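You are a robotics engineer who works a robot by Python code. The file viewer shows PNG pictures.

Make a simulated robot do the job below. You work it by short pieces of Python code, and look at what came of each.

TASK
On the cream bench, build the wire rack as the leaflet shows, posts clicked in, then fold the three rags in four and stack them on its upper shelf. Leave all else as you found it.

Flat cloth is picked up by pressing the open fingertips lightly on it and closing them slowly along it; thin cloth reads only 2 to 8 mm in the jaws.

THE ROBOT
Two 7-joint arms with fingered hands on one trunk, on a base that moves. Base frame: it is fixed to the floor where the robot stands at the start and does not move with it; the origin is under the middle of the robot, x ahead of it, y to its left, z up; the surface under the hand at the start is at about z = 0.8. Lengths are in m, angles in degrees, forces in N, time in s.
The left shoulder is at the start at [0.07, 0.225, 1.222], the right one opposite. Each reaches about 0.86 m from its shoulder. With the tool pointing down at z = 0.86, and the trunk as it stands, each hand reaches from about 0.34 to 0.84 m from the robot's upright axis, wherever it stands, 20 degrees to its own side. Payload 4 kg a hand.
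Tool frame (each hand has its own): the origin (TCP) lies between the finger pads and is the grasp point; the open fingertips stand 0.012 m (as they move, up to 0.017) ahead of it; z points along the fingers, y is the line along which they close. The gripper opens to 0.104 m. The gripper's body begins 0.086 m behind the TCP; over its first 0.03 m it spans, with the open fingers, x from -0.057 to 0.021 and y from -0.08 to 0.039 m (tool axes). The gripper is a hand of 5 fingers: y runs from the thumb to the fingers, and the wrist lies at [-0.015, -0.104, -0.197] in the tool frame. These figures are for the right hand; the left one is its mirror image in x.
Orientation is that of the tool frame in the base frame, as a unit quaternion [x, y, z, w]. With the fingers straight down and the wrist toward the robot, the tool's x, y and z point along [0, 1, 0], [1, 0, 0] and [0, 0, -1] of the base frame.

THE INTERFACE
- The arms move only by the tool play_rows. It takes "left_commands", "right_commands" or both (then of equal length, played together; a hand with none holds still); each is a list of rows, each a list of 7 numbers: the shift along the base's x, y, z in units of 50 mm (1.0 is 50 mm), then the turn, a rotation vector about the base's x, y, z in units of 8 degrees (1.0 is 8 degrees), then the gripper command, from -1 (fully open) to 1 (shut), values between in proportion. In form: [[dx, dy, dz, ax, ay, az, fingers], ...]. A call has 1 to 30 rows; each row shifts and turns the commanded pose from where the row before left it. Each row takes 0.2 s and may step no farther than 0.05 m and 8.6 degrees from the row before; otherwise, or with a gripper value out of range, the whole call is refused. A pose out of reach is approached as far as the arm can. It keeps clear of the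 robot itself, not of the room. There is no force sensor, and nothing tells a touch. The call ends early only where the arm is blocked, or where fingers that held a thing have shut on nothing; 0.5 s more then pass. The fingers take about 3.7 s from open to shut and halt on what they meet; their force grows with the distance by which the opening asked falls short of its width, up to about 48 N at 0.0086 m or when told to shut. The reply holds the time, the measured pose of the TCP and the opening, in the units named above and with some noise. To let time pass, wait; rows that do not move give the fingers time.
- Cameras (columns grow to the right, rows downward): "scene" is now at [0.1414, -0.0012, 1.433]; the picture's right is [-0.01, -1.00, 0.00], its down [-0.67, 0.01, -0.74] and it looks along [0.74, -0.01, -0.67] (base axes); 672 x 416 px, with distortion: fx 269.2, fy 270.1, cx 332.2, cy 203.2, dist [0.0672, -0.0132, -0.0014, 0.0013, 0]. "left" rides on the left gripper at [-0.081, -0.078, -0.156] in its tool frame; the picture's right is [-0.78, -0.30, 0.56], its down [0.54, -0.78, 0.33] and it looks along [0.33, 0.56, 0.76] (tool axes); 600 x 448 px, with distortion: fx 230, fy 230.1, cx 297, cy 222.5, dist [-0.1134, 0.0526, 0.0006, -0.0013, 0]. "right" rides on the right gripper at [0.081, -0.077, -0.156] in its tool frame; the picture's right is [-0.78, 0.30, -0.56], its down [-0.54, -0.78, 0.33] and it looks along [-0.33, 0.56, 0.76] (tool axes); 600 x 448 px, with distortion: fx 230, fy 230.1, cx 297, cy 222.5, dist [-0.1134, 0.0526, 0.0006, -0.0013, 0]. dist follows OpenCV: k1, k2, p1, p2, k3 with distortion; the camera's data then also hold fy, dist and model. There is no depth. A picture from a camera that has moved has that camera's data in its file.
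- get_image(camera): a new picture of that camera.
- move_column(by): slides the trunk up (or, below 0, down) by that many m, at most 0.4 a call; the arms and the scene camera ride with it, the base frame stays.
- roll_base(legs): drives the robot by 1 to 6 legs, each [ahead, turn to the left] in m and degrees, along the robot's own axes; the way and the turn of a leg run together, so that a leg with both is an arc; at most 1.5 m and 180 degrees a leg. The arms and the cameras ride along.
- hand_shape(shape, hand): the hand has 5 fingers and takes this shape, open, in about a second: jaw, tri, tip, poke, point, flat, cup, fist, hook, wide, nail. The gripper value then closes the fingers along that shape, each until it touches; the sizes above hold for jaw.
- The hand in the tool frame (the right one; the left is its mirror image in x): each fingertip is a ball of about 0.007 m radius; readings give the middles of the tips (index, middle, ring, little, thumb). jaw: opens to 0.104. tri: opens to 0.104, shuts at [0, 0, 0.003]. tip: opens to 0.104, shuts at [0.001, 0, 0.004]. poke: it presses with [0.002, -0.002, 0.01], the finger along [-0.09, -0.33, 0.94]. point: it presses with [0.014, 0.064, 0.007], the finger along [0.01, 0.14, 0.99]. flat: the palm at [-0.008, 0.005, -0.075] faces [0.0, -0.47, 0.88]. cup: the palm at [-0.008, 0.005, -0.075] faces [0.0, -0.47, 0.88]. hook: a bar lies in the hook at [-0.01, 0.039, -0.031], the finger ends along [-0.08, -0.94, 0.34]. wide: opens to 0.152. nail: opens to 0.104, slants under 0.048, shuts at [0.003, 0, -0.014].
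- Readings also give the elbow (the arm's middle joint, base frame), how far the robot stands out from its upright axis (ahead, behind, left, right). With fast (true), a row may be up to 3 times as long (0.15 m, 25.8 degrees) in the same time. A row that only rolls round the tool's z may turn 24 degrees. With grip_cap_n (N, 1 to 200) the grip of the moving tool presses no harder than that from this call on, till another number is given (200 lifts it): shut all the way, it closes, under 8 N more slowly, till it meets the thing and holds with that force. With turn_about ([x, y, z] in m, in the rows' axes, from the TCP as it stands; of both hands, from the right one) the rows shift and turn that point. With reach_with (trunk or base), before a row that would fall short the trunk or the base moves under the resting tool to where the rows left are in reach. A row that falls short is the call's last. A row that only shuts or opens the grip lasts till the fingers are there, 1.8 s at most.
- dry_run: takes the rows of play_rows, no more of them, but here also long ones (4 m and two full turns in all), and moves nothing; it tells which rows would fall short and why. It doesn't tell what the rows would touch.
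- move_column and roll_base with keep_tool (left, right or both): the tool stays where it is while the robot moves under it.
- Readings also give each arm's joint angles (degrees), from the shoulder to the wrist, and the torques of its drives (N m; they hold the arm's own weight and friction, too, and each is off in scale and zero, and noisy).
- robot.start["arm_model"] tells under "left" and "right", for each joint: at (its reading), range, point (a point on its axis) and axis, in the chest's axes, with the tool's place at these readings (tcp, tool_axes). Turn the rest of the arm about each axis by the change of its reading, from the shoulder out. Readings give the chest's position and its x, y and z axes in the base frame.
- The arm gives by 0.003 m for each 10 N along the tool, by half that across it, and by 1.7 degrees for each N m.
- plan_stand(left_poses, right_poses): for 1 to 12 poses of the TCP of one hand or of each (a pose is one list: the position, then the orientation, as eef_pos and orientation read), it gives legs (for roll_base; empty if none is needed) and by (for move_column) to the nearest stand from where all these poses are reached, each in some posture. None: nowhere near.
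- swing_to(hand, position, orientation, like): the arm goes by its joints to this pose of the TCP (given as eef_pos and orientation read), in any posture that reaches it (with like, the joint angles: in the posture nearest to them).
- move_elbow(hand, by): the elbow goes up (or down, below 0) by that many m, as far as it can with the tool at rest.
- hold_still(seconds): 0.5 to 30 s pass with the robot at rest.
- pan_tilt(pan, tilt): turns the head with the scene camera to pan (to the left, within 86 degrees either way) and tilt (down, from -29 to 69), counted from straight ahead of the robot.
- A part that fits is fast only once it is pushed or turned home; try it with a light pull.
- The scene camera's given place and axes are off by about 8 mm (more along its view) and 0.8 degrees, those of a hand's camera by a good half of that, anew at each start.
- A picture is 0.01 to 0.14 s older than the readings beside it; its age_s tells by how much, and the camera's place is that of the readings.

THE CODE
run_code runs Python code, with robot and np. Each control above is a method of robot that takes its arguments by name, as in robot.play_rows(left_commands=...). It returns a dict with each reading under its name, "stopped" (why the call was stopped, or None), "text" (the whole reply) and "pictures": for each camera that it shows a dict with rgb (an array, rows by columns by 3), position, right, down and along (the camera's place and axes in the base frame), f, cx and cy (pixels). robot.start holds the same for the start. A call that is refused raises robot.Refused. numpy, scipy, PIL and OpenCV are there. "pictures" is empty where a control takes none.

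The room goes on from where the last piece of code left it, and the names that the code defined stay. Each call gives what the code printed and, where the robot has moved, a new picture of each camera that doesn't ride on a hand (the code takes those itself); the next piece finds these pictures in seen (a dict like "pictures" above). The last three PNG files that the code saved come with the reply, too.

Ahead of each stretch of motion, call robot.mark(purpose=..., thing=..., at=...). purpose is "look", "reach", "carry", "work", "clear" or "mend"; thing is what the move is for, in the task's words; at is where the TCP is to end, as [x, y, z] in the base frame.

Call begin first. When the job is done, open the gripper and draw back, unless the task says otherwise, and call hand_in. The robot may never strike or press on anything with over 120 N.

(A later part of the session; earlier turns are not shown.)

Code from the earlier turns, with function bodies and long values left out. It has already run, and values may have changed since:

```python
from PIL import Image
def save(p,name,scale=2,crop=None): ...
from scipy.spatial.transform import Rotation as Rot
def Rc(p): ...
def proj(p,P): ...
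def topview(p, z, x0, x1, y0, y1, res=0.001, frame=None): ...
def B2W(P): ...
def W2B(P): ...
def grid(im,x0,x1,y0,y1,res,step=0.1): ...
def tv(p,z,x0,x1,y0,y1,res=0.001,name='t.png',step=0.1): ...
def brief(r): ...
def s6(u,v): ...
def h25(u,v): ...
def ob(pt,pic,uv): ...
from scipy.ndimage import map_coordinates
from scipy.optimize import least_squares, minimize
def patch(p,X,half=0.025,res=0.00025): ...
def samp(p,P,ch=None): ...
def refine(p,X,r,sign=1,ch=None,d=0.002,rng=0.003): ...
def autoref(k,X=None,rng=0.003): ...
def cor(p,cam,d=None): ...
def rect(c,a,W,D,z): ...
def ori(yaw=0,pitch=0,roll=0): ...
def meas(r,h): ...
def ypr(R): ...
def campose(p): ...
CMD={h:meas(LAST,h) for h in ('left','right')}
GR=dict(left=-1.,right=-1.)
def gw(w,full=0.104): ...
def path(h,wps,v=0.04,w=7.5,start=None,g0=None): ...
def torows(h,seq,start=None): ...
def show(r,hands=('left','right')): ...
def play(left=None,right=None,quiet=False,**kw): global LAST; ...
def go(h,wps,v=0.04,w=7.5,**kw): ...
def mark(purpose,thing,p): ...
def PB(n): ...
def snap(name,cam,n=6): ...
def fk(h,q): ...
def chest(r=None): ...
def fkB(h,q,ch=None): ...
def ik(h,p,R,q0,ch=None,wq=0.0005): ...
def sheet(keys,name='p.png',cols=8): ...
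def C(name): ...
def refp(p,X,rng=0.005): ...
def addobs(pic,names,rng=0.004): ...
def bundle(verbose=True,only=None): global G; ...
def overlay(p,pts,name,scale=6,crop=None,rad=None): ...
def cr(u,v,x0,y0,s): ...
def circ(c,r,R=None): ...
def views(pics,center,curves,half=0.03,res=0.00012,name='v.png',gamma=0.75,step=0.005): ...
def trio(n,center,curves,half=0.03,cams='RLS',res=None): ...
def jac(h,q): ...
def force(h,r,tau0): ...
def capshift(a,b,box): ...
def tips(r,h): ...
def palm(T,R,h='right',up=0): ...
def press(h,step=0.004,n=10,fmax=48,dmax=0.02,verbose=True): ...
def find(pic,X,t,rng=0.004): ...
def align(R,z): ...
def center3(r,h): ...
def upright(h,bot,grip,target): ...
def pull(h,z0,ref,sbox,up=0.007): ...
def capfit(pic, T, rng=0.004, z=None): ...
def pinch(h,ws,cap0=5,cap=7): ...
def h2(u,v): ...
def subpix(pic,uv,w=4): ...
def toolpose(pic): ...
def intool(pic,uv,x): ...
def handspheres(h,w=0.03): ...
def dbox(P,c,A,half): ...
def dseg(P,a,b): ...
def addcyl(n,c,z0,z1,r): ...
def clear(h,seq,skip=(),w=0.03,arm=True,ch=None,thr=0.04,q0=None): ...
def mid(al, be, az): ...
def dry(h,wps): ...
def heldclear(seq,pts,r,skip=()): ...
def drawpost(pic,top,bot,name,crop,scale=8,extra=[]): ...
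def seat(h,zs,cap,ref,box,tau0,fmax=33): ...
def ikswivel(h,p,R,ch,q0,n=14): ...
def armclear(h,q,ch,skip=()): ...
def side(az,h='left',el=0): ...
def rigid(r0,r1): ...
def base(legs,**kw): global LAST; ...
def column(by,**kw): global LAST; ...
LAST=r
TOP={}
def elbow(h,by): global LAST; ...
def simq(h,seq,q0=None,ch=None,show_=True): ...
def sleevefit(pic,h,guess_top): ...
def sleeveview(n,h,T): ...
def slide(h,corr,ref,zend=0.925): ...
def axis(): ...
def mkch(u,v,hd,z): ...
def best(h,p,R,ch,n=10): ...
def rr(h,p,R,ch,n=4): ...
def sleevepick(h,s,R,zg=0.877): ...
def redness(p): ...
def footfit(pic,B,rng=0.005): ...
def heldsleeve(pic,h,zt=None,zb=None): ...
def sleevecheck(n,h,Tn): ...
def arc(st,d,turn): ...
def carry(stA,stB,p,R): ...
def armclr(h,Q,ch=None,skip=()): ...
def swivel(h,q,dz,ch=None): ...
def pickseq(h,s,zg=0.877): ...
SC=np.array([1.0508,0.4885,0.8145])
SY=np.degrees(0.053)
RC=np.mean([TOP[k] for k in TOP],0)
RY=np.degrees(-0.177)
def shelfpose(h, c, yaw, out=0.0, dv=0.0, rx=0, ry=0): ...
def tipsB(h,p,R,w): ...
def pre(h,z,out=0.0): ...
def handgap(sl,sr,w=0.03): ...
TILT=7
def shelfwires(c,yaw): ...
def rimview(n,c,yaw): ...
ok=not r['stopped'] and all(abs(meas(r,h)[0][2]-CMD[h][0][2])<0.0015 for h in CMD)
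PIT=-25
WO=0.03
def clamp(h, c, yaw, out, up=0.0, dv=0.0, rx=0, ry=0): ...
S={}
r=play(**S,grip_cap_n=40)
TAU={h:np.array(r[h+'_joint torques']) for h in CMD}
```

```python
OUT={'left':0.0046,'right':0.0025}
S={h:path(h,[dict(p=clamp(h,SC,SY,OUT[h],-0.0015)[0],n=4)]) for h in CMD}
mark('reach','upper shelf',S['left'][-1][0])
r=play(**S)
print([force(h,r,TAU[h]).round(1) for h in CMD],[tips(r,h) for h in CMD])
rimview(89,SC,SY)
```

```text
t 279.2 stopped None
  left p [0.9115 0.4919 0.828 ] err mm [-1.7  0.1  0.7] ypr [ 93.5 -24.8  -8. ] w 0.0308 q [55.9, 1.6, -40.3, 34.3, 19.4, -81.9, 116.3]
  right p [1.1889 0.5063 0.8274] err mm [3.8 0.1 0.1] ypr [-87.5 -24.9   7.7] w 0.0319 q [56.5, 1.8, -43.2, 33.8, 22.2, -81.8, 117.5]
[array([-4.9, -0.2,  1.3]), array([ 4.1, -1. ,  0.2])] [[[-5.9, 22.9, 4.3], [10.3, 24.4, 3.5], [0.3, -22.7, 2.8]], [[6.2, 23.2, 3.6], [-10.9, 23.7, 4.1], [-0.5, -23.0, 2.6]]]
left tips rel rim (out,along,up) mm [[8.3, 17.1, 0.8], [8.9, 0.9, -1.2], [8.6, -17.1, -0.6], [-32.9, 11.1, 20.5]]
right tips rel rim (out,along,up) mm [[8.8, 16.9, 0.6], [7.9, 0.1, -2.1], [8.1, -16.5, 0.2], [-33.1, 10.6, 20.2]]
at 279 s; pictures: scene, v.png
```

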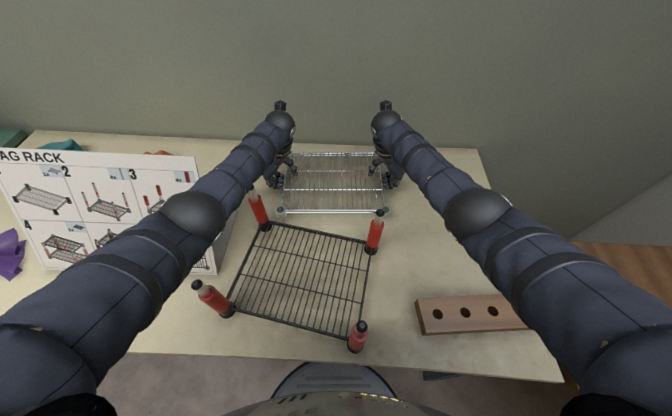

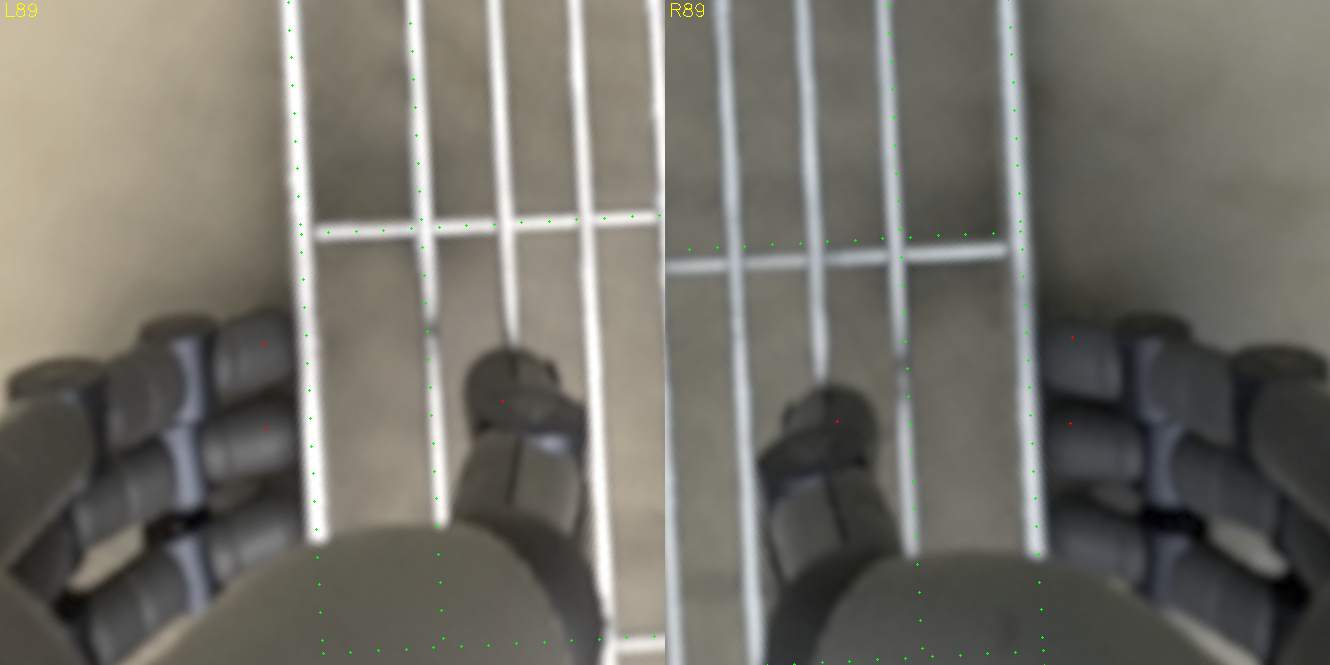

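```python
OUT={'left':-0.0034,'right':-0.0055}
S={h:path(h,[dict(p=clamp(h,SC,SY,OUT[h],-0.0015)[0],n=3),dict(n=1)]) for h in CMD}
r=play(**S,quiet=True); print([force(h,r,TAU[h]).round(1) for h in CMD],[tips(r,h) for h in CMD])
mark('carry','upper shelf',clamp('left',[*RC[:2],0.949],RY,0.009)[0])
c1=SC+[0,0,0.022]
S={h:path(h,[dict(p=clamp(h,SC+[0,0,0.004],SY,OUT[h],-0.0015)[0]),dict(p=clamp(h,c1,SY,OUT[h],-0.0015)[0],n=3)]) for h in CMD}
r=play(**S); print([force(h,r,TAU[h]).round(1) for h in CMD],[tips(r,h) for h in CMD])
rimview(90,c1,SY); p=snap('S90','scene',5); save(p,'s.png',5,(220,110,440,250))
```

```text
[array([-16.9,  -0.7,   3.3]), array([14.3, -3.1,  2.6])] [[[-5.5, 24.1, 5.0], [11.9, 25.0, 3.1], [0.3, -22.7, 2.8]], [[5.0, 24.0, 4.3], [-10.5, 24.4, 3.9], [-0.5, -23.0, 2.6]]]
t 281.8 stopped None
  left p [0.9125 0.4919 0.8479] err mm [-8.7 -0.3 -1.4] ypr [ 94.1 -24.1  -7.5] w 0.03 q [56.7, 2.9, -42.5, 38.3, 21.4, -86.2, 117.8]
  right p [1.1887 0.5061 0.8465] err mm [11.6  0.3 -2.8] ypr [-87.8 -24.    7.4] w 0.0315 q [57.3, 3.5, -45.8, 38.3, 24.4, -85.8, 119.3]
[array([-17.6,   0.3,  -1.4]), array([17. , -3.7, -3.7])] [[[-6.2, 21.6, 4.1], [11.0, 23.4, 4.2], [0.3, -22.7, 2.8]], [[6.0, 22.3, 3.4], [-10.8, 23.4, 4.3], [-0.5, -23.0, 2.6]]]
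left tips rel rim (out,along,up) mm [[6.4, 17.1, -0.4], [6.8, 0.0, -3.3], [6.9, -16.4, -1.4], [-34.0, 11.2, 18.1]]
right tips rel rim (out,along,up) mm [[8.0, 16.4, -1.5], [7.6, -0.2, -4.7], [8.2, -17.5, -1.7], [-33.4, 10.4, 17.0]]
at 282 s; pictures: scene, v.png, s.png
```

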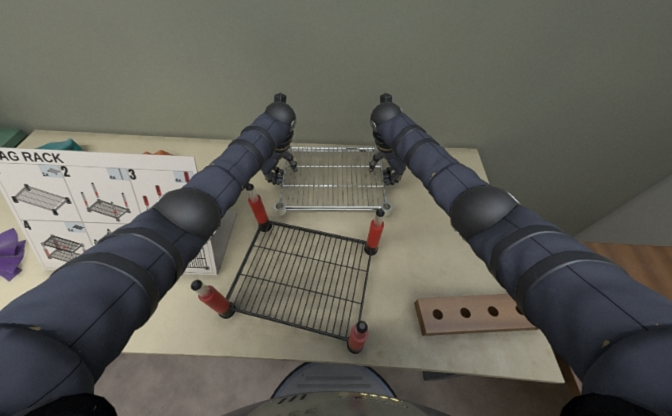

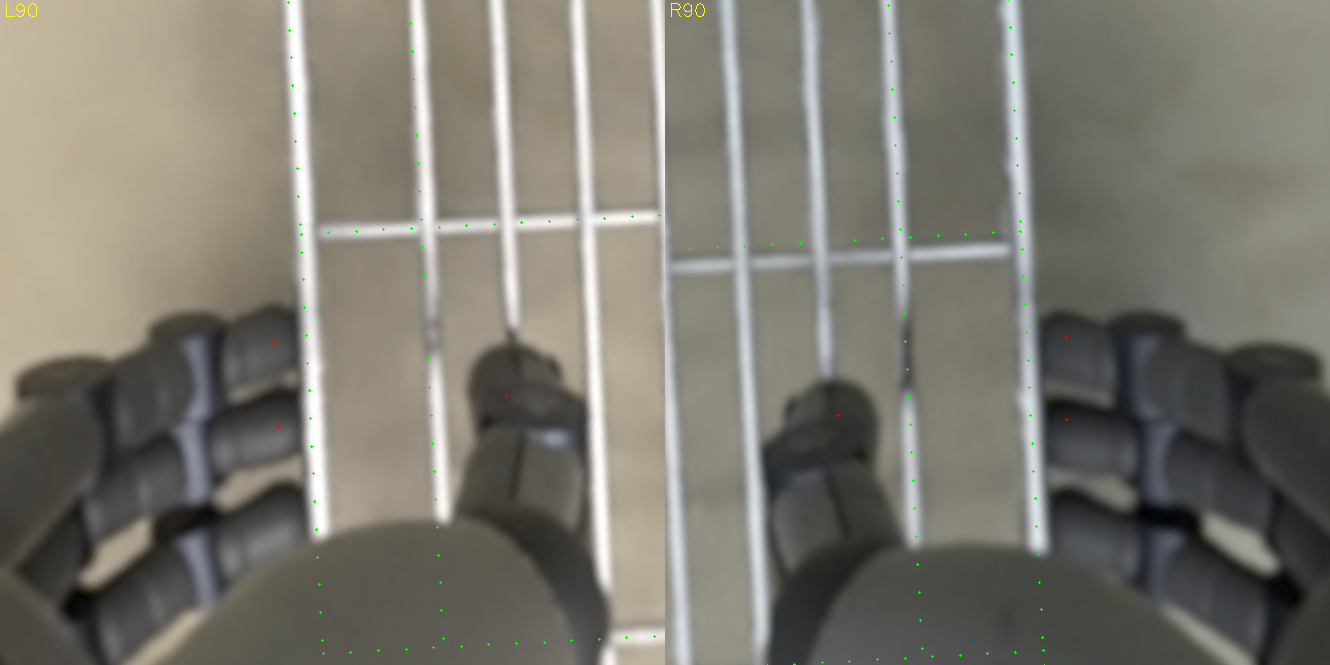

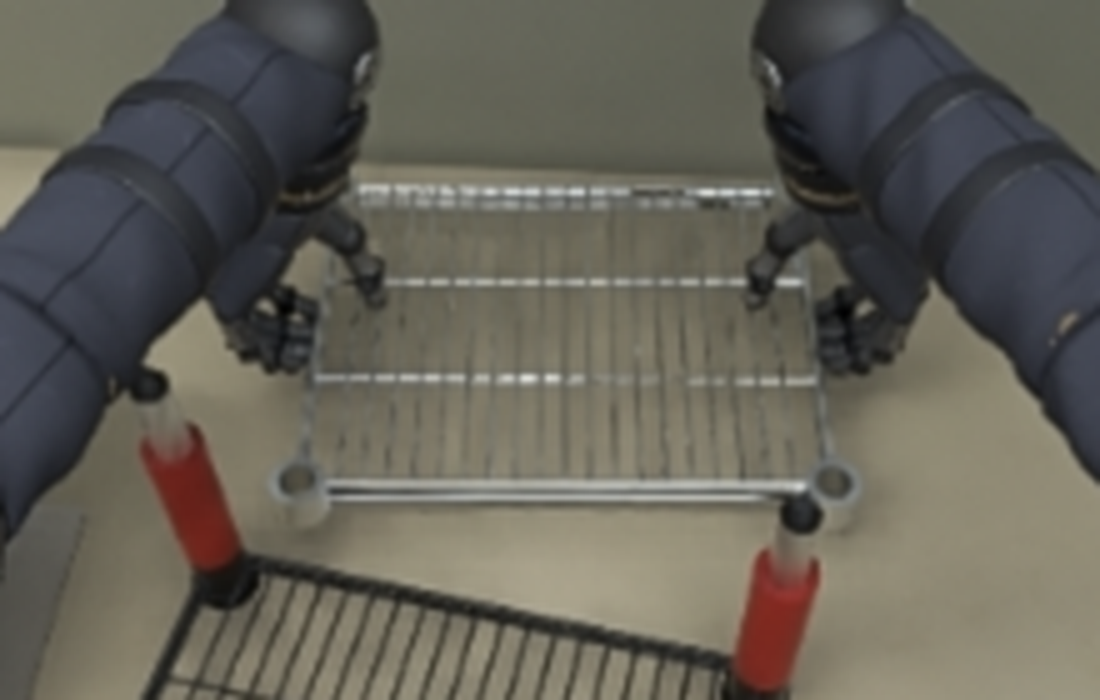

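```python
r0=LAST; C0={h:CMD[h] for h in CMD}; print(r0['chest position'],r0['trunk travel left (down, up)'])
r=robot.move_column(by=0.012); LAST=r; rigid(r0,r); show(r); print(r['chest position'])
print([force(h,r,TAU[h]).round(1) for h in CMD],[tips(r,h) for h in CMD])
print(r['text'][:400])
```

```text
[0.7586, -0.8864, 1.2716] [-0.767, 0.173]
t 282.7 stopped None
  left p [0.9119 0.4921 0.8588] err mm [-9.4 -0.7 -2.3] ypr [ 94.1 -24.1  -7.5] w 0.0281 q [56.6, 3.0, -42.4, 38.3, 21.4, -86.1, 117.8]
  right p [1.1889 0.5065 0.8586] err mm [11.7  0.  -2.5] ypr [-87.7 -24.    7.4] w 0.0312 q [57.2, 3.5, -45.5, 38.5, 24.2, -86.0, 119.1]
[0.7592, -0.8861, 1.2834]
[array([-17.7,   0.3,  -1.6]), array([16.8, -2.9, -4.8])] [[[-6.1, 21.9, 5.0], [11.0, 23.4, 4.2], [0.3, -22.7, 2.8]], [[6.0, 22.3, 3.4], [-11.8, 21.6, 3.4], [-0.5, -23.0, 2.6]]]
time: 282.7
left_eef_pos: [1.1975, -0.3426, 0.8588]
left_orientation: [-0.35, 0.911, -0.173, 0.132]
left_gripper_width: 0.0281
left_shape: jaw
left_fingertips: [[-0.0061, 0.0219, 0.005], [0.011, 0.0234, 0.0042], [0.0286, 0.023, -0.0003], [0.0412, 0.0236, -0.0117], [0.0003, -0.0227, 0.0028]]
left_joint angles: [56.6, 3.0, -42.4, 38.3, 21.4, -86.1, 117.8]
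left_joint torques: [19.37, -14.47, 5.87, 7.
at 283 s; pictures: scene
```

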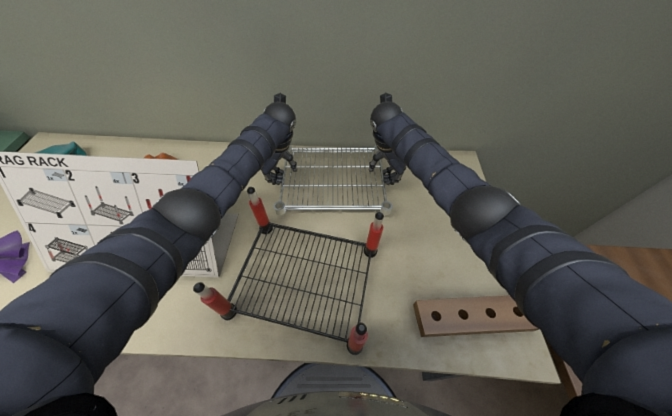

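```python
ex=Rot.from_euler('z',SY,degrees=True).apply([1,0,0])
S={h:path(h,[dict(p=CMD[h][0]+ex*(0.005 if h=='left' else -0.005)+[0,0,0.003],n=1)]) for h in CMD}
r=play(**S); print([force(h,r,TAU[h]).round(1) for h in CMD],[tips(r,h) for h in CMD])
```

```text
t 283.4 stopped None
  left p [0.9127 0.4917 0.862 ] err mm [-13.6  -1.5  -2.1] ypr [ 94.1 -23.6  -7.4] w 0.03 q [56.8, 2.8, -42.5, 38.5, 21.2, -86.8, 118.0]
  right p [1.1873 0.5065 0.8615] err mm [15.1  0.3 -2.6] ypr [-88.1 -24.    7.4] w 0.0312 q [57.3, 3.4, -45.4, 38.8, 23.9, -86.4, 119.6]
[array([-24.5,   0.5,  -1.5]), array([23.1, -5.4, -2.8])] [[[-5.5, 23.4, 4.7], [10.5, 23.4, 3.9], [0.3, -22.7, 2.8]], [[5.8, 22.9, 4.3], [-11.2, 24.2, 3.6], [-0.5, -23.0, 2.6]]]
at 283 s; pictures: scene
```

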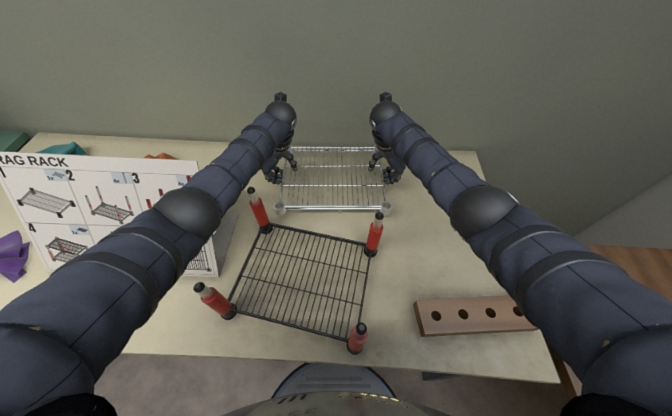

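```python
def base(legs,**kw):
    global LAST
    r0=LAST; r=robot.roll_base(legs=legs,**kw); LAST=r
    if kw.get('keep_tool') is None: rigid(r0,r)
    else:
        k={h:CMD[h] for h in CMD}; rigid(r0,r)
        for h in CMD:
            if kw['keep_tool'] in (h,'both'): CMD[h]=meas(r,h)
    brief(r); return r
def column(by,**kw):
    global LAST
    r0=LAST; r=robot.move_column(by=by,**kw); LAST=r; rigid(r0,r)
    for h in CMD:
        if kw.get('keep_tool') in (h,'both'): CMD[h]=meas(r,h)
    brief(r); return r
def both(c0,y0,c1,y1,n,sq=0.0,start=None,rot=None,ease=True):
    # rigid move of both commanded poses: shelf centre c0->c1, yaw y0->y1; sq>0 squeezes more per side
    out={}; st_=start or CMD; c0=np.array(c0,float); c1=np.array(c1,float)
    rv=np.radians([0,0,y1-y0])+(np.zeros(3) if rot is None else np.radians(rot))
    for h in st_:
        p,R=st_[h][:2]; e=Rot.from_euler('z',y0,degrees=True).apply([1 if h=='left' else -1,0,0]); s=[]
        for i in range(1,n+1):
            t=i/n; t=(0.5*t+0.5*(3*t*t-2*t**3)) if ease else t; Q=Rot.from_rotvec(rv*t); s.append((c0+(c1-c0)*t+Q.apply(p-c0+e*sq*t),Q*R,GR[h]))
        out[h]=s
    return out
st=(*axis(),LAST['chest position'][2]); print(st)
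cA=np.array([*SC[:2],0.8515+0.13]); stA=(*st[:3],st[3]+0.13); chA=mkch(*stA)
startA={h:(CMD[h][0]+[0,0,0.13],CMD[h][1]) for h in CMD}
cB=np.array([1.03,0.40,1.03]); S1=both(cA,SY,cB,SY,5,-0.005,startA)
Q1={h:simq(h,S1[h],None,chA) for h in CMD}
for h in CMD: clear(h,S1[h],arm=False)
for d,t in ((-0.2,0),(-0.2,-6),(-0.2,-13)):
    stB=(*arc(stA,d,t),stA[3]); chB=mkch(*stB); startB={h:carry(stA,stB,*S1[h][-1][:2]) for h in CMD}; cC,_=carry(stA,stB,cB,ori(0)); print(d,t,np.round(stB,3),cC)
    S2=both(cC,SY+t,[*RC[:2],1.02],RY,6,0,startB); S3=both([*RC[:2],1.02],RY,[*RC[:2],0.949],RY,3,0,{h:S2[h][-1] for h in CMD})
    for h in CMD:
        Q=simq(h,S2[h]+S3[h],Q1[h][-1],chB); armclr(h,Q,chB)
    clear('left',S2['left']+S3['left'],arm=False)
```

```text
(np.float64(1.0935731103653605), np.float64(-0.18489200168160652), np.float64(3.3000000000000043), 1.2834)
q end [  43.   17.  -39.   81.   25. -107.  125.] max step 10.0 min margin 8.0 joint 6 err 0.0 elbow [0.77 0.1  1.19]
q end [  46.   10.  -45.   76.   24. -108.  132.] max step 10.0 min margin 7.0 joint 6 err 0.0 elbow [1.35 0.15 1.2 ]
clearance (m,row,sphere of 84): {} q end 
clearance (m,row,sphere of 84): {} q end 
-0.2 0 [ 1.105 -0.385  3.3    1.413] [1.0415 0.2003 1.03  ]
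q end [ 41.  21. -42.  69.  26. -89. 108.] max step 4.0 min margin 9.0 joint 6 err 0.0 elbow [ 0.76 -0.12  1.19]
arm clearance {}
q end [  37.    4.  -47.   73.   17. -104.  149.] max step 4.0 min margin 0.0 joint 6 err 0.0 elbow [ 1.32 -0.09  1.16]
arm clearance {}
clearance (m,row,sphere of 84): {} q end 
-0.2 -6 [ 1.095 -0.385 -2.7    1.413] [1.0925 0.2035 1.03  ]
q end [ 36.  27. -37.  76.  27. -91. 111.] max step 4.0 min margin 8.0 joint 6 err 0.0 elbow [ 0.75 -0.11  1.18]
arm clearance {}
q end [  40.   -2.  -50.   67.   17. -101.  147.] max step 4.0 min margin 3.0 joint 6 err 0.0 elbow [ 1.31 -0.1   1.17]
arm clearance {}
clearance (m,row,sphere of 84): {} q end 
-0.2 -13 [ 1.082 -0.384 -9.7    1.413] [1.1521 0.2    1.03  ]
q end [ 29.  34. -32.  83.  29. -92. 115.] max step 4.0 min margin 8.0 joint 6 err 0.0 elbow [ 0.73 -0.1   1.18]
arm clearance {}
q end [ 43.  -8. -54.  59.  17. -98. 143.] max step 4.0 min margin 6.0 joint 6 err 0.0 elbow [ 1.3  -0.11  1.19]
arm clearance {}
clearance (m,row,sphere of 84): {} q end
at 283 s; pictures: none, as the robot has not moved
```

```python
UP=0.15; cA=np.array([*SC[:2],0.8515+UP]); stA=(*st[:3],st[3]+UP); chA=mkch(*stA)
startA={h:(CMD[h][0]+[0,0,UP],CMD[h][1]) for h in CMD}
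cB=np.array([1.01,0.44,1.03]); S1=both(cA,SY,cB,SY,4,-0.005,startA)
Q1={h:simq(h,S1[h],None,chA) for h in CMD}
for h in CMD: clear(h,S1[h],arm=False)
for d,t in ((-0.24,-6),(-0.26,-6),(-0.24,-10)):
    stB=(*arc(stA,d,t),stA[3]); chB=mkch(*stB); startB={h:carry(stA,stB,*S1[h][-1][:2]) for h in CMD}; cC,_=carry(stA,stB,cB,ori(0)); print(d,t,np.round(stB,3),cC)
    S2=both(cC,SY+t,[*RC[:2],1.02],RY,6,0,startB); S3=both([*RC[:2],1.02],RY,[*RC[:2],0.949],RY,3,0,{h:S2[h][-1] for h in CMD})
    for h in CMD:
        Q=simq(h,S2[h]+S3[h],Q1[h][-1],chB); armclr(h,Q,chB)
    clear('left',S2['left']+S3['left'],arm=False)
```

```text
q end [ 48.  15. -39.  67.  24. -99. 120.] max step 8.0 min margin 16.0 joint 6 err 0.0 elbow [0.78 0.12 1.23]
q end [ 52.   4. -46.  59.  23. -99. 129.] max step 7.0 min margin 16.0 joint 6 err 0.0 elbow [1.31 0.17 1.24]
clearance (m,row,sphere of 84): {} q end 
clearance (m,row,sphere of 84): {} q end 
-0.24 -6 [ 1.095 -0.425 -2.7    1.433] [1.077  0.2054 1.03  ]
q end [ 42.  22. -39.  60.  27. -84. 107.] max step 4.0 min margin 16.0 joint 6 err 0.0 elbow [ 0.78 -0.12  1.21]
arm clearance {}
q end [ 46.  -6. -50.  49.  17. -92. 143.] max step 5.0 min margin 11.0 joint 6 err 0.0 elbow [ 1.29 -0.12  1.22]
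arm clearance {}
clearance (m,row,sphere of 84): {} q end 
-0.26 -6 [ 1.095 -0.445 -2.7    1.433] [1.0771 0.1854 1.03  ]
q end [ 45.  19. -39.  53.  26. -81. 105.] max step 5.0 min margin 17.0 joint 6 err 0.0 elbow [ 0.79 -0.12  1.22]
arm clearance {}
q end [ 50.  -9. -49.  40.  18. -88. 141.] max step 5.0 min margin 14.0 joint 2 err 0.0 elbow [ 1.27 -0.13  1.23]
arm clearance {}
clearance (m,row,sphere of 84): {} q end 
-0.24 -10 [ 1.086 -0.424 -6.7    1.433] [1.1127 0.2054 1.03  ]
q end [ 38.  27. -37.  66.  27. -85. 110.] max step 4.0 min margin 16.0 joint 6 err 0.0 elbow [ 0.76 -0.11  1.21]
arm clearance {}
q end [ 48. -11. -51.  43.  17. -89. 141.] max step 5.0 min margin 12.0 joint 2 err 0.0 elbow [ 1.27 -0.13  1.23]
arm clearance {}
clearance (m,row,sphere of 84): {} q end
at 283 s; pictures: none, as the robot has not moved
```

```python
column(0.15)
cA=np.array([*SC[:2],1.0015]); cM=cA+[-0.005,-0.008,0.022]
Sa=both(cA,SY,cM,SY,2,-0.003); Sb=both(cM,SY,cB,SY,3,-0.002,{h:Sa[h][-1] for h in CMD})
r=play(**{h:Sa[h]+Sb[h] for h in CMD}); print([tips(r,h) for h in CMD])
rimview(91,cB-[0,0,0.002],SY); p=snap('S91','scene',5); save(p,'s.png',4,(180,70,460,270))
```

```text
t 285.8 stopped None
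left B [0.9126 0.4918 1.0114] w 0.0296 q [56.8, 2.9, -42.6, 38.6, 21.2, -86.8, 118.0] elb [0.8431 0.1562 1.265 ]
right B [1.1886 0.5066 1.0104] w 0.0312 q [57.2, 3.5, -45.5, 38.9, 23.8, -86.4, 119.6] elb [1.301  0.1833 1.267 ]
base [ 1.0936 -0.1849] hd 3.3000000000000043 chest z 1.4337
t 287.4 stopped None
  left p [0.8702 0.443  1.042 ] err mm [-10.2  -2.2  -0.9] ypr [ 94.1 -24.   -7.7] w 0.0296 q [47.6, 15.1, -39.4, 66.3, 22.9, -99.7, 119.9]
  right p [1.1486 0.4582 1.0408] err mm [12.3 -0.5 -2.1] ypr [-87.9 -24.1   7.6] w 0.0296 q [51.0, 5.7, -45.4, 60.2, 22.6, -99.5, 127.7]
[[[-6.1, 20.4, 2.8], [10.7, 21.3, 3.8], [0.3, -22.7, 2.8]], [[6.3, 21.1, 4.2], [-10.8, 22.1, 4.2], [-0.5, -23.0, 2.6]]]
left tips rel rim (out,along,up) mm [[7.4, 16.5, 3.9], [6.6, -0.0, 0.6], [6.5, -17.8, 2.5], [-32.5, 10.9, 20.7]]
right tips rel rim (out,along,up) mm [[7.4, 17.4, 1.2], [7.1, 0.5, -1.3], [7.8, -16.2, 0.3], [-32.7, 11.1, 19.8]]
at 288 s; pictures: scene, v.png, s.png
```

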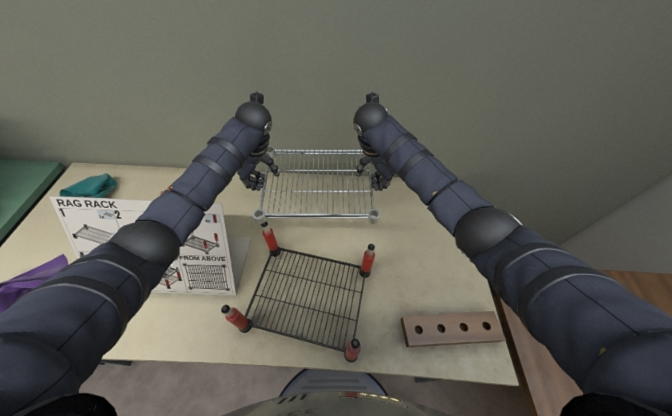

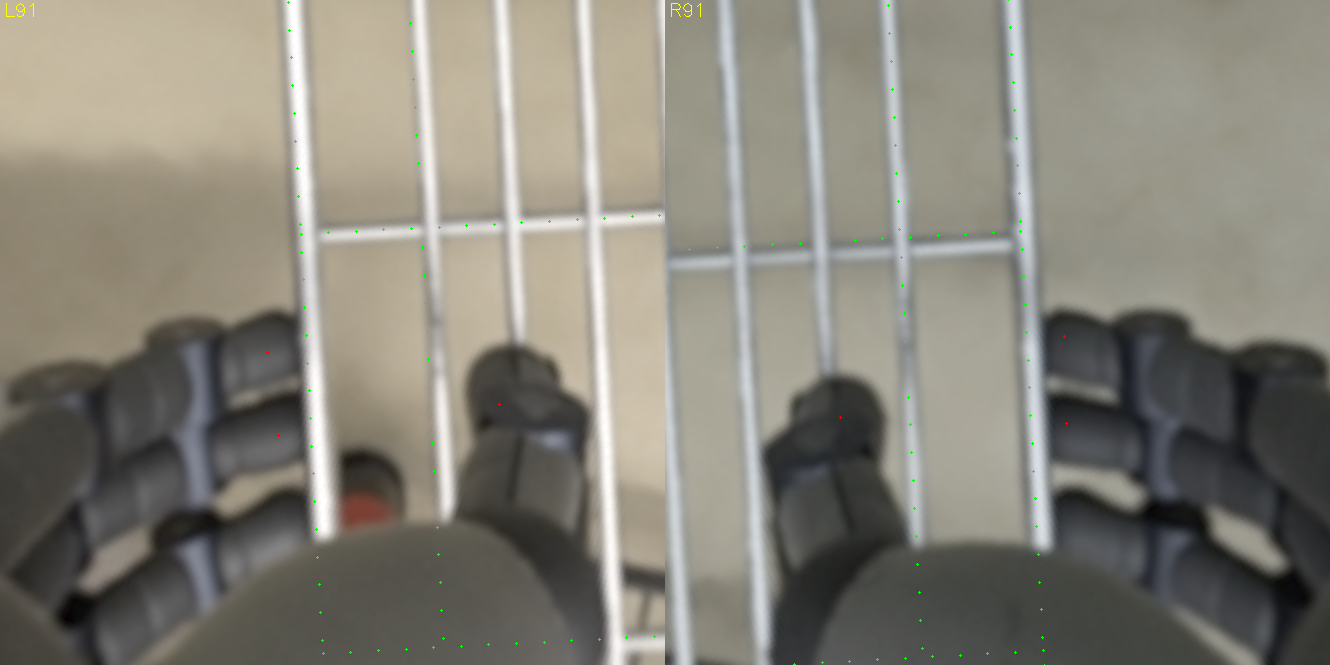

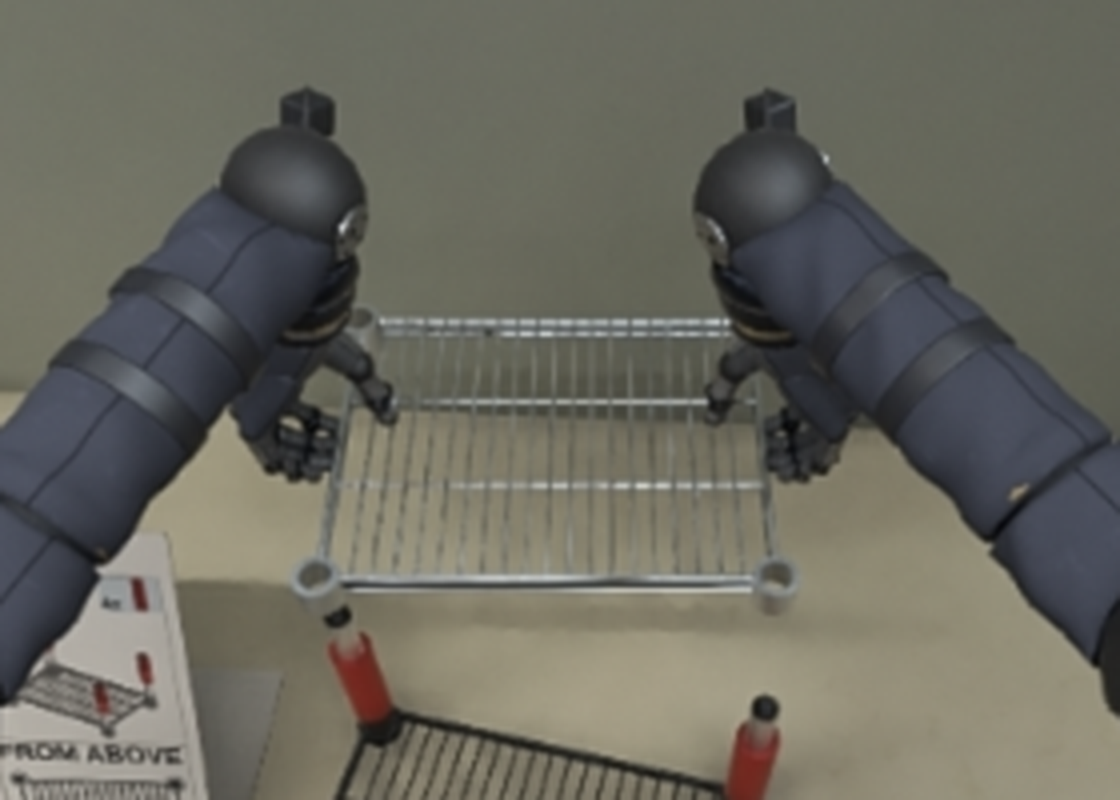

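```python
stA=(*axis(),LAST['chest position'][2])
r=base([[-0.235,-6]])
stB=(*axis(),LAST['chest position'][2]); cC,_=carry(stA,stB,cB,ori(0)); yC=SY+stB[2]-stA[2]; print(cC,yC)
cD=np.array([*RC[:2],1.02])+[-0.001,0,0]
S2=both(cC,yC,cD,RY,5)
for h in CMD: Q=simq(h,S2[h])
if not r['stopped']: r=play(**S2)
print([tips(r,h) for h in CMD])
p=snap('S92','scene',8); save(p,'s.png',5,(180,110,420,300)); pl=snap('L92','left',4); pr=snap('R92','right',4); save(pl,'l.png',2); save(pr,'r.png',2)
```

```text
t 290.0 stopped None
left B [0.939  0.2313 1.042 ] w 0.0296 q [47.6, 15.0, -39.3, 66.1, 23.0, -99.6, 119.8] elb [ 0.8097 -0.0836  1.228 ]
right B [1.2159 0.2169 1.041 ] w 0.0312 q [51.1, 5.7, -45.3, 60.2, 22.6, -99.5, 127.7] elb [ 1.3512 -0.093   1.237 ]
base [ 1.0895 -0.4171] hd -2.8999999999999986 chest z 1.4338
[1.0739 0.2132 1.03  ] -3.16332368580664
q end [ 43.  25. -37.  73.  28. -96. 110.] max step 3.0 min margin 16.0 joint 6 err 0.0 elbow [ 0.75 -0.11  1.22]
q end [  47.   -3.  -47.   64.   19. -105.  143.] max step 4.0 min margin 10.0 joint 6 err 0.0 elbow [ 1.3  -0.11  1.22]
t 291.9 stopped None
  left p [0.8647 0.2157 1.0334] err mm [-10.5   0.    0.5] ypr [ 81.3 -24.   -7.6] w 0.03 q [42.6, 25.0, -36.4, 72.9, 26.7, -96.4, 109.3]
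  right p [1.138  0.1696 1.0302] err mm [10.5 -1.8 -2.7] ypr [-100.8  -24.2    7.9] w 0.0308 q [46.6, -0.8, -48.9, 65.5, 19.8, -105.1, 143.7]
[[[-6.0, 21.4, 3.9], [11.3, 22.7, 4.6], [0.3, -22.7, 2.8]], [[6.2, 21.2, 3.5], [-11.0, 22.7, 4.5], [-0.5, -23.0, 2.6]]]
at 292 s; pictures: scene, s.png, l.png, r.png
```

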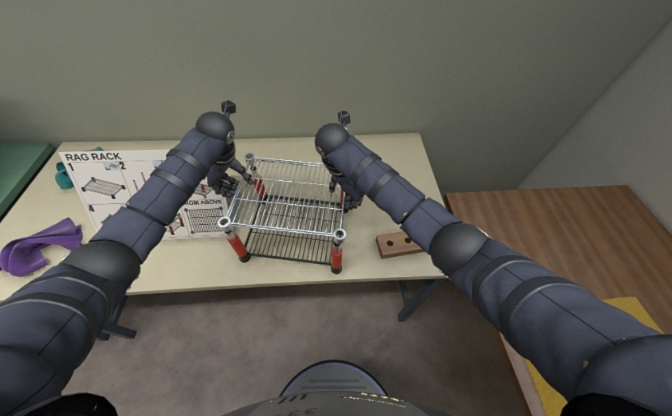

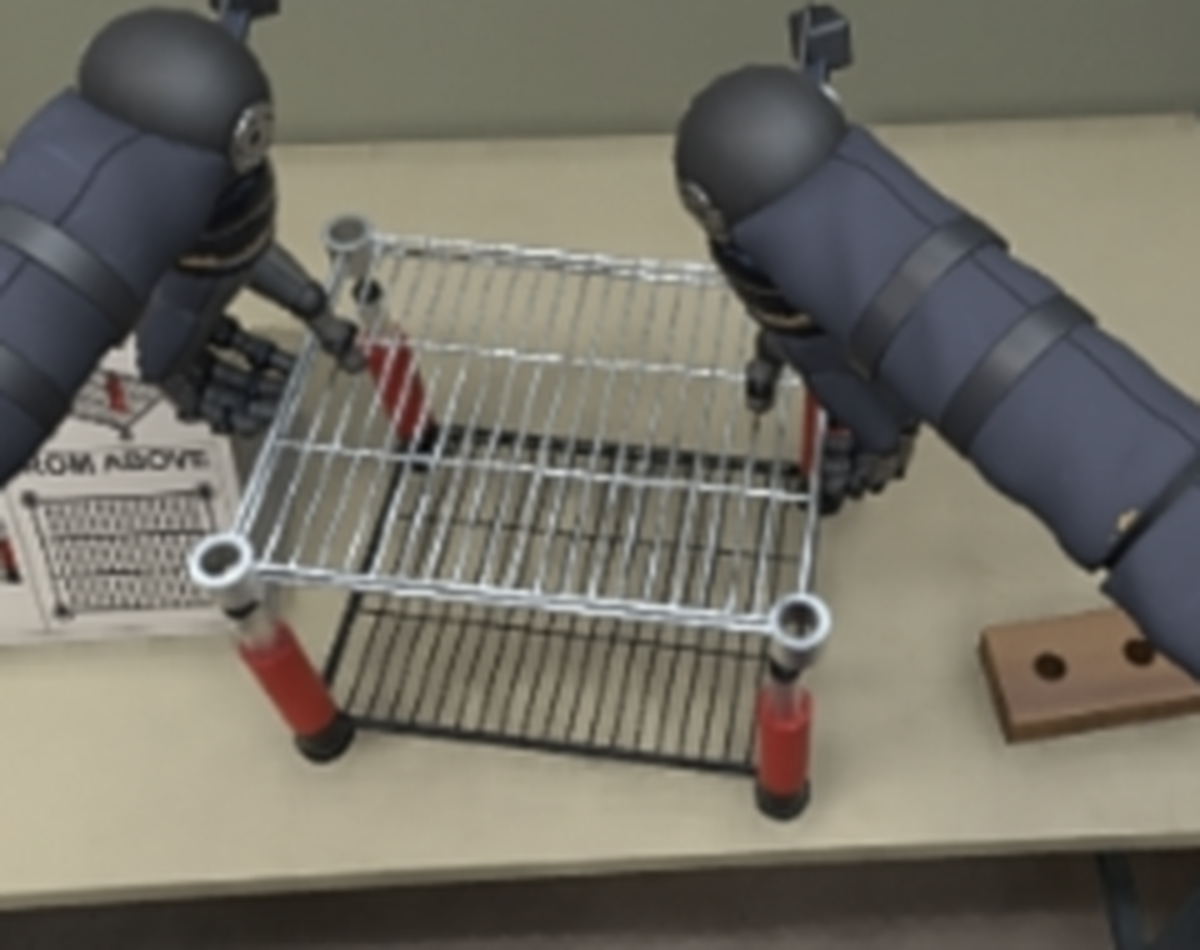

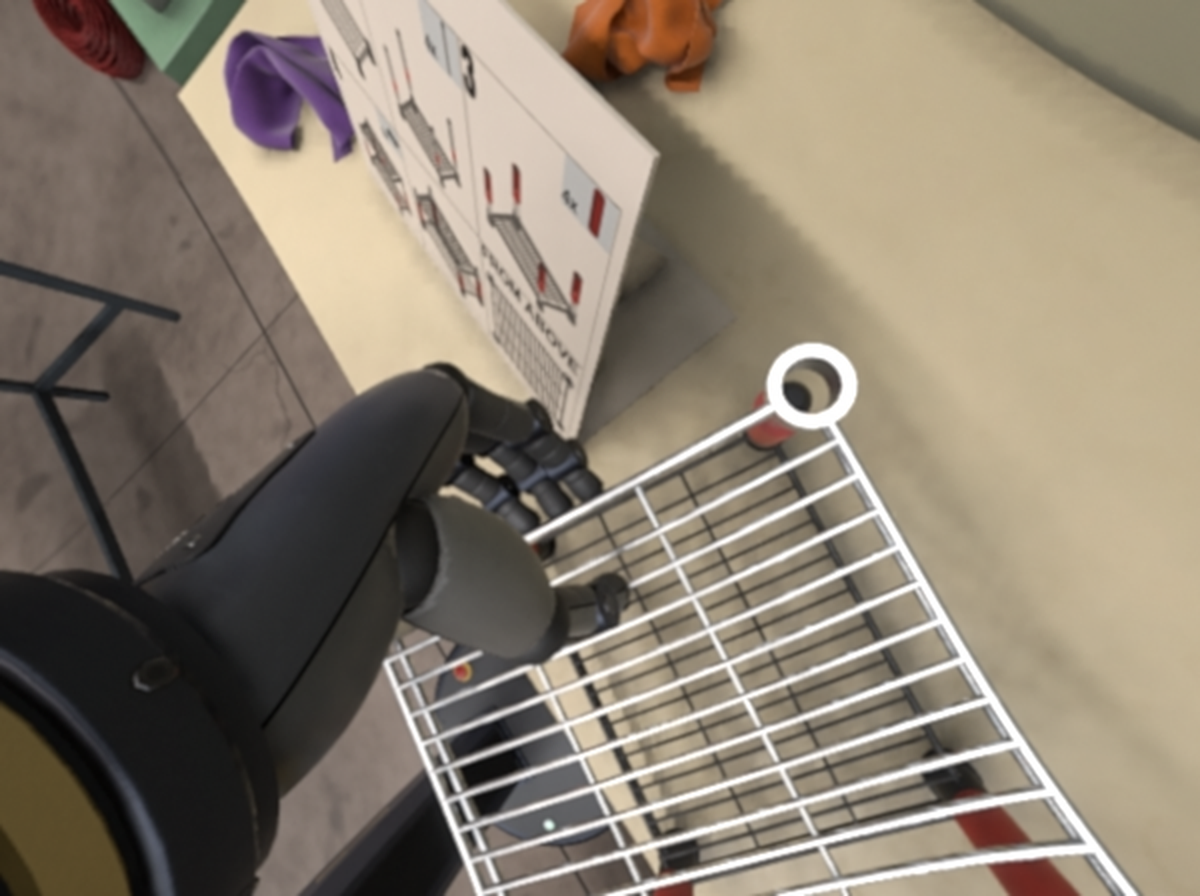

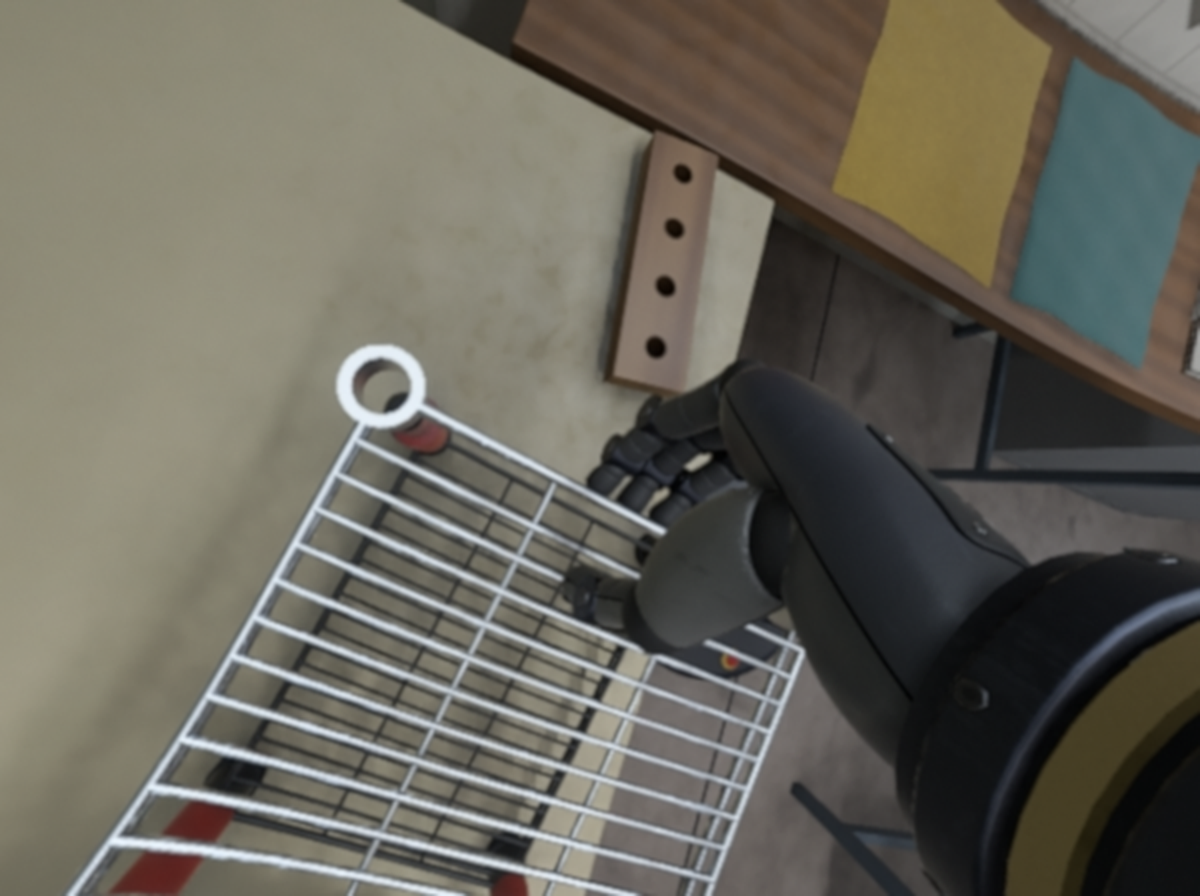

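```python
from scipy.ndimage import gaussian_filter
def shelfmodel():
    P=[];T=[]
    def ln(a,b,n): 
        X=np.linspace(a,b,n); P.append(X); d=(np.array(b)-a); T.append(np.tile(d/np.linalg.norm(d),(n,1)))
    for i in range(19): x=-0.1283+i*0.014256; ln([x,-0.1,0.008],[x,0.1,0.008],15)
    for y in (-0.0383,0.0383): ln([-0.14,y,0.0055],[0.14,y,0.0055],60)
    for y in (-0.115,0.115): ln([-0.125,y,0.0065],[0.125,y,0.0065],60)
    for x in (-0.15,0.15): ln([x,-0.09,0.0065],[x,0.09,0.0065],30)
    for x in (-0.15,0.15):
        for y in (-0.115,0.115):
            a=np.linspace(0,2*np.pi,30,endpoint=False); P.append(np.stack([x+0.013*np.cos(a),y+0.013*np.sin(a),np.full(30,0.0112)],1))
    return np.vstack(P)
SM=shelfmodel()
def spose(x): return x[:3],Rot.from_euler('z',x[5],degrees=True)*Rot.from_euler('xy',x[3:5],degrees=True)
def fitshelf(pics,x0,free=range(6)):
    D=[]
    for n in pics:
        p=C(n); g=p['rgb'][...,2].astype(float); D.append((p,[gaussian_filter(g,s)-gaussian_filter(g,s*3) for s in (1.6,0.8)]))
    sc=np.array([1e-3]*3+[0.4]*3); free=list(free); x=np.array(x0,float)
    for lv in (0,1):
        xb=x.copy()
        def f(a):
            y=xb.copy(); y[free]+=a*sc[free]; c,Q=spose(y); X=B2W(c+Q.apply(SM)); s=0
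            for p,ims in D:
                uv=proj(p,X); ok=((X-p['position'])@p['along']>0.03); s+=(map_coordinates(ims[lv],[uv[:,1],uv[:,0]],order=3,mode='constant',prefilter=False)*ok).mean()
            return -s
        o=minimize(f,np.zeros(len(free)),method='Powell',options=dict(xtol=1e-2,ftol=1e-5),bounds=[(-4,4)]*len(free)); o=minimize(f,o.x,method='Nelder-Mead',options=dict(xatol=1e-2,fatol=1e-4)); x[free]+=o.x*sc[free]
    return x,-o.fun
for n,x0 in (('L89',[*SC,0,0,SY]),('R89',[*SC,0,0,SY])): print(n,fitshelf([n],x0))
X={}
for n in ('L92','R92','S92'):
    X[n],s=fitshelf([n],[cD[0]+0.002,cD[1],1.019,0,0.4,RY]); print(n,X[n],s)
COL=dict(FL=[-0.15,0.115,0],FR=[0.15,0.115,0],NL=[-0.15,-0.115,0],NR=[0.15,-0.115,0])
def collars(x,z=0.0112):
    c,Q=spose(x); return {k:c+Q.apply(np.array(v)+[0,0,z]) for k,v in COL.items()}
for n in X: print(n,{k:((v-TOP[k])*1e3).round(1).tolist() for k,v in collars(X[n],-0.0145).items()})
T=[]
for n,k in (('L92','FL'),('R92','FR'),('S92','NL'),('S92','NR')):
    views([n],TOP[k],[(circ(TOP[k],0.0045),(0,255,0)),(circ(TOP[k]-[0,0,0.007],0.009),(0,255,0)),(circ([*TOP[k][:2],0.9345],0.015),(0,255,255)),(circ(collars(X[n])[k],0.0098),(255,0,255)),(circ(collars(X[n])[k],0.016),(255,0,255))],half=0.045,res=0.0002,gamma=0.7); T.append(np.array(Image.open('v.png')))
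Image.fromarray(np.vstack([np.hstack(T[:2]),np.hstack(T[2:])])).save('v.png')
```

```text
L89 (array([ 1.0511,  0.4883,  0.8163, -0.3663,  0.2726,  2.9155]), np.float64(17.481716657070056))
R89 (array([ 1.0505,  0.4853,  0.8164, -0.4407, -0.3151,  3.1063]), np.float64(14.195527894234191))
L92 [ 1.0007  0.1824  1.0204  1.3789  0.8599 -9.6788] 17.512720142962888
R92 [ 0.9996  0.1793  1.0206  1.3458  0.2267 -9.4472] 15.11798205473187
S92 [ 1.0015  0.1818  1.021   2.1486  0.3777 -9.6166] 11.950086165319686
L92 {'FL': [1.5, -0.4, 23.9], 'FR': [1.9, 2.7, 19.4], 'NL': [3.3, -0.1, 18.4], 'NR': [3.4, 2.3, 13.9]}
R92 {'FL': [0.1, -4.0, 22.4], 'FR': [0.6, 0.2, 21.2], 'NL': [2.8, -3.9, 17.0], 'NR': [3.1, -0.4, 15.8]}
S92 {'FL': [2.3, -1.1, 24.8], 'FR': [2.7, 2.3, 22.8], 'NL': [4.3, -0.7, 16.2], 'NR': [4.5, 2.0, 14.2]}
at 292 s; pictures: v.png
```

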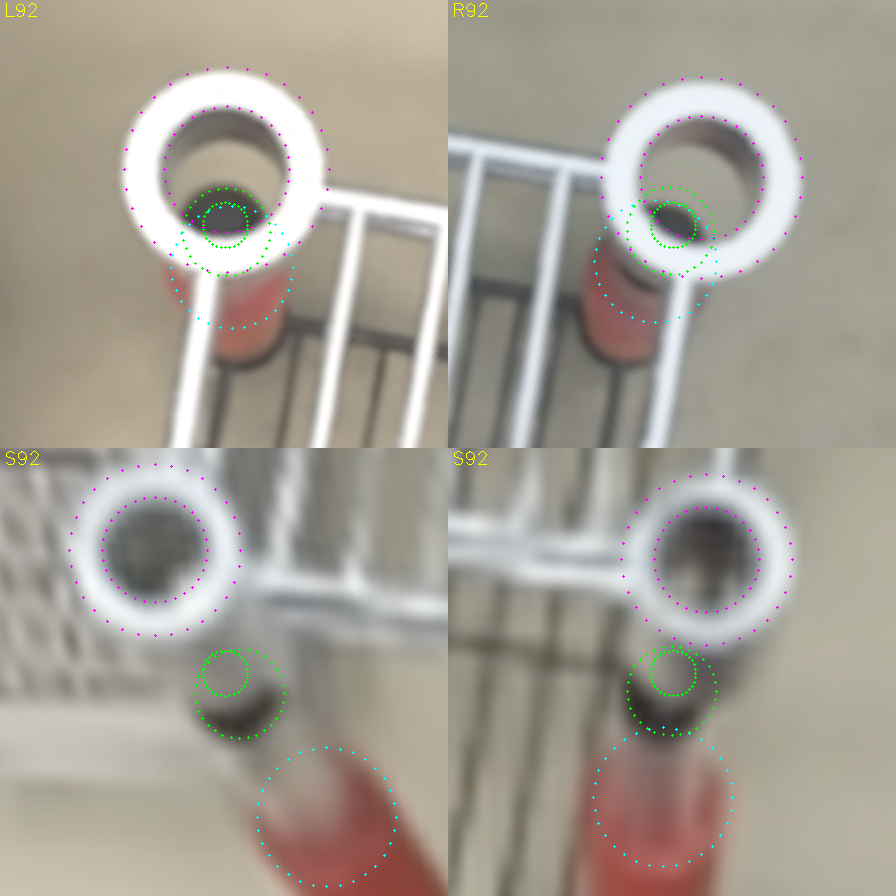

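```python
rot=Rot.from_euler('z',RY,degrees=True).apply([-1.7,-0.6,0])
cE=cD+[-0.0026,-0.0005,-0.0145]
r=play(**both(cD,RY,cE,RY-0.52,3,rot=rot)); 
def shelfcheck(n,x0):
    snap('S%d'%n,'scene',6); snap('L%d'%n,'left',3); snap('R%d'%n,'right',3); X={}
    for c in 'LRS':
        X[c],s=fitshelf([c+str(n)],x0); print(c,X[c],round(s,1),{k:((v-TOP[k])*1e3).round(1).tolist() for k,v in collars(X[c],-0.0145).items()})
    T=[]
    for c,k in (('L','FL'),('R','FR'),('S','NL'),('S','NR')):
        views([c+str(n)],TOP[k],[(circ(TOP[k],0.0045),(0,255,0)),(circ(TOP[k]-[0,0,0.007],0.009),(0,255,0)),(circ(collars(X[c])[k],0.0098),(255,0,255))],half=0.045,res=0.0002,gamma=0.7); T.append(np.array(Image.open('v.png')))
    Image.fromarray(np.vstack([np.hstack(T[:2]),np.hstack(T[2:])])).save('v.png'); return X
X=shelfcheck(93,[0.998,0.1812,1.006,0,0,RY])
```

```text
t 293.1 stopped None
  left p [0.8625 0.2161 1.0164] err mm [-10.3  -0.5  -0.3] ypr [ 81.2 -24.7  -6.1] w 0.0296 q [42.7, 24.4, -36.5, 69.4, 27.3, -94.5, 107.3]
  right p [1.1355 0.1682 1.0166] err mm [10.8 -1.9 -2.8] ypr [-101.9  -23.2    5.8] w 0.0312 q [49.4, -0.6, -54.0, 61.2, 25.6, -103.2, 146.0]
L [  0.9976   0.181    1.0059  -1.0142   0.1142 -10.1465] 18.4 {'FL': [-0.3, -1.4, 2.6], 'FR': [-0.4, -0.7, 2.0], 'NL': [-0.4, -0.8, 6.7], 'NR': [-0.6, -0.9, 6.1]}
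R [ 0.9965  0.1778  1.0057 -1.0598 -0.5809 -9.8545] 14.2 {'FL': [-1.9, -5.3, 0.5], 'FR': [-1.8, -3.1, 3.6], 'NL': [-0.9, -4.9, 4.8], 'NR': [-0.9, -3.5, 7.8]}
S [ 0.9978  0.1811  1.0052 -0.0458 -0.1426 -9.8555] 10.0 {'FL': [-0.8, -1.7, 3.2], 'FR': [-0.6, 0.5, 4.0], 'NL': [0.3, -1.4, 3.4], 'NR': [0.3, 0.1, 4.1]}
at 293 s; pictures: scene, v.png
```

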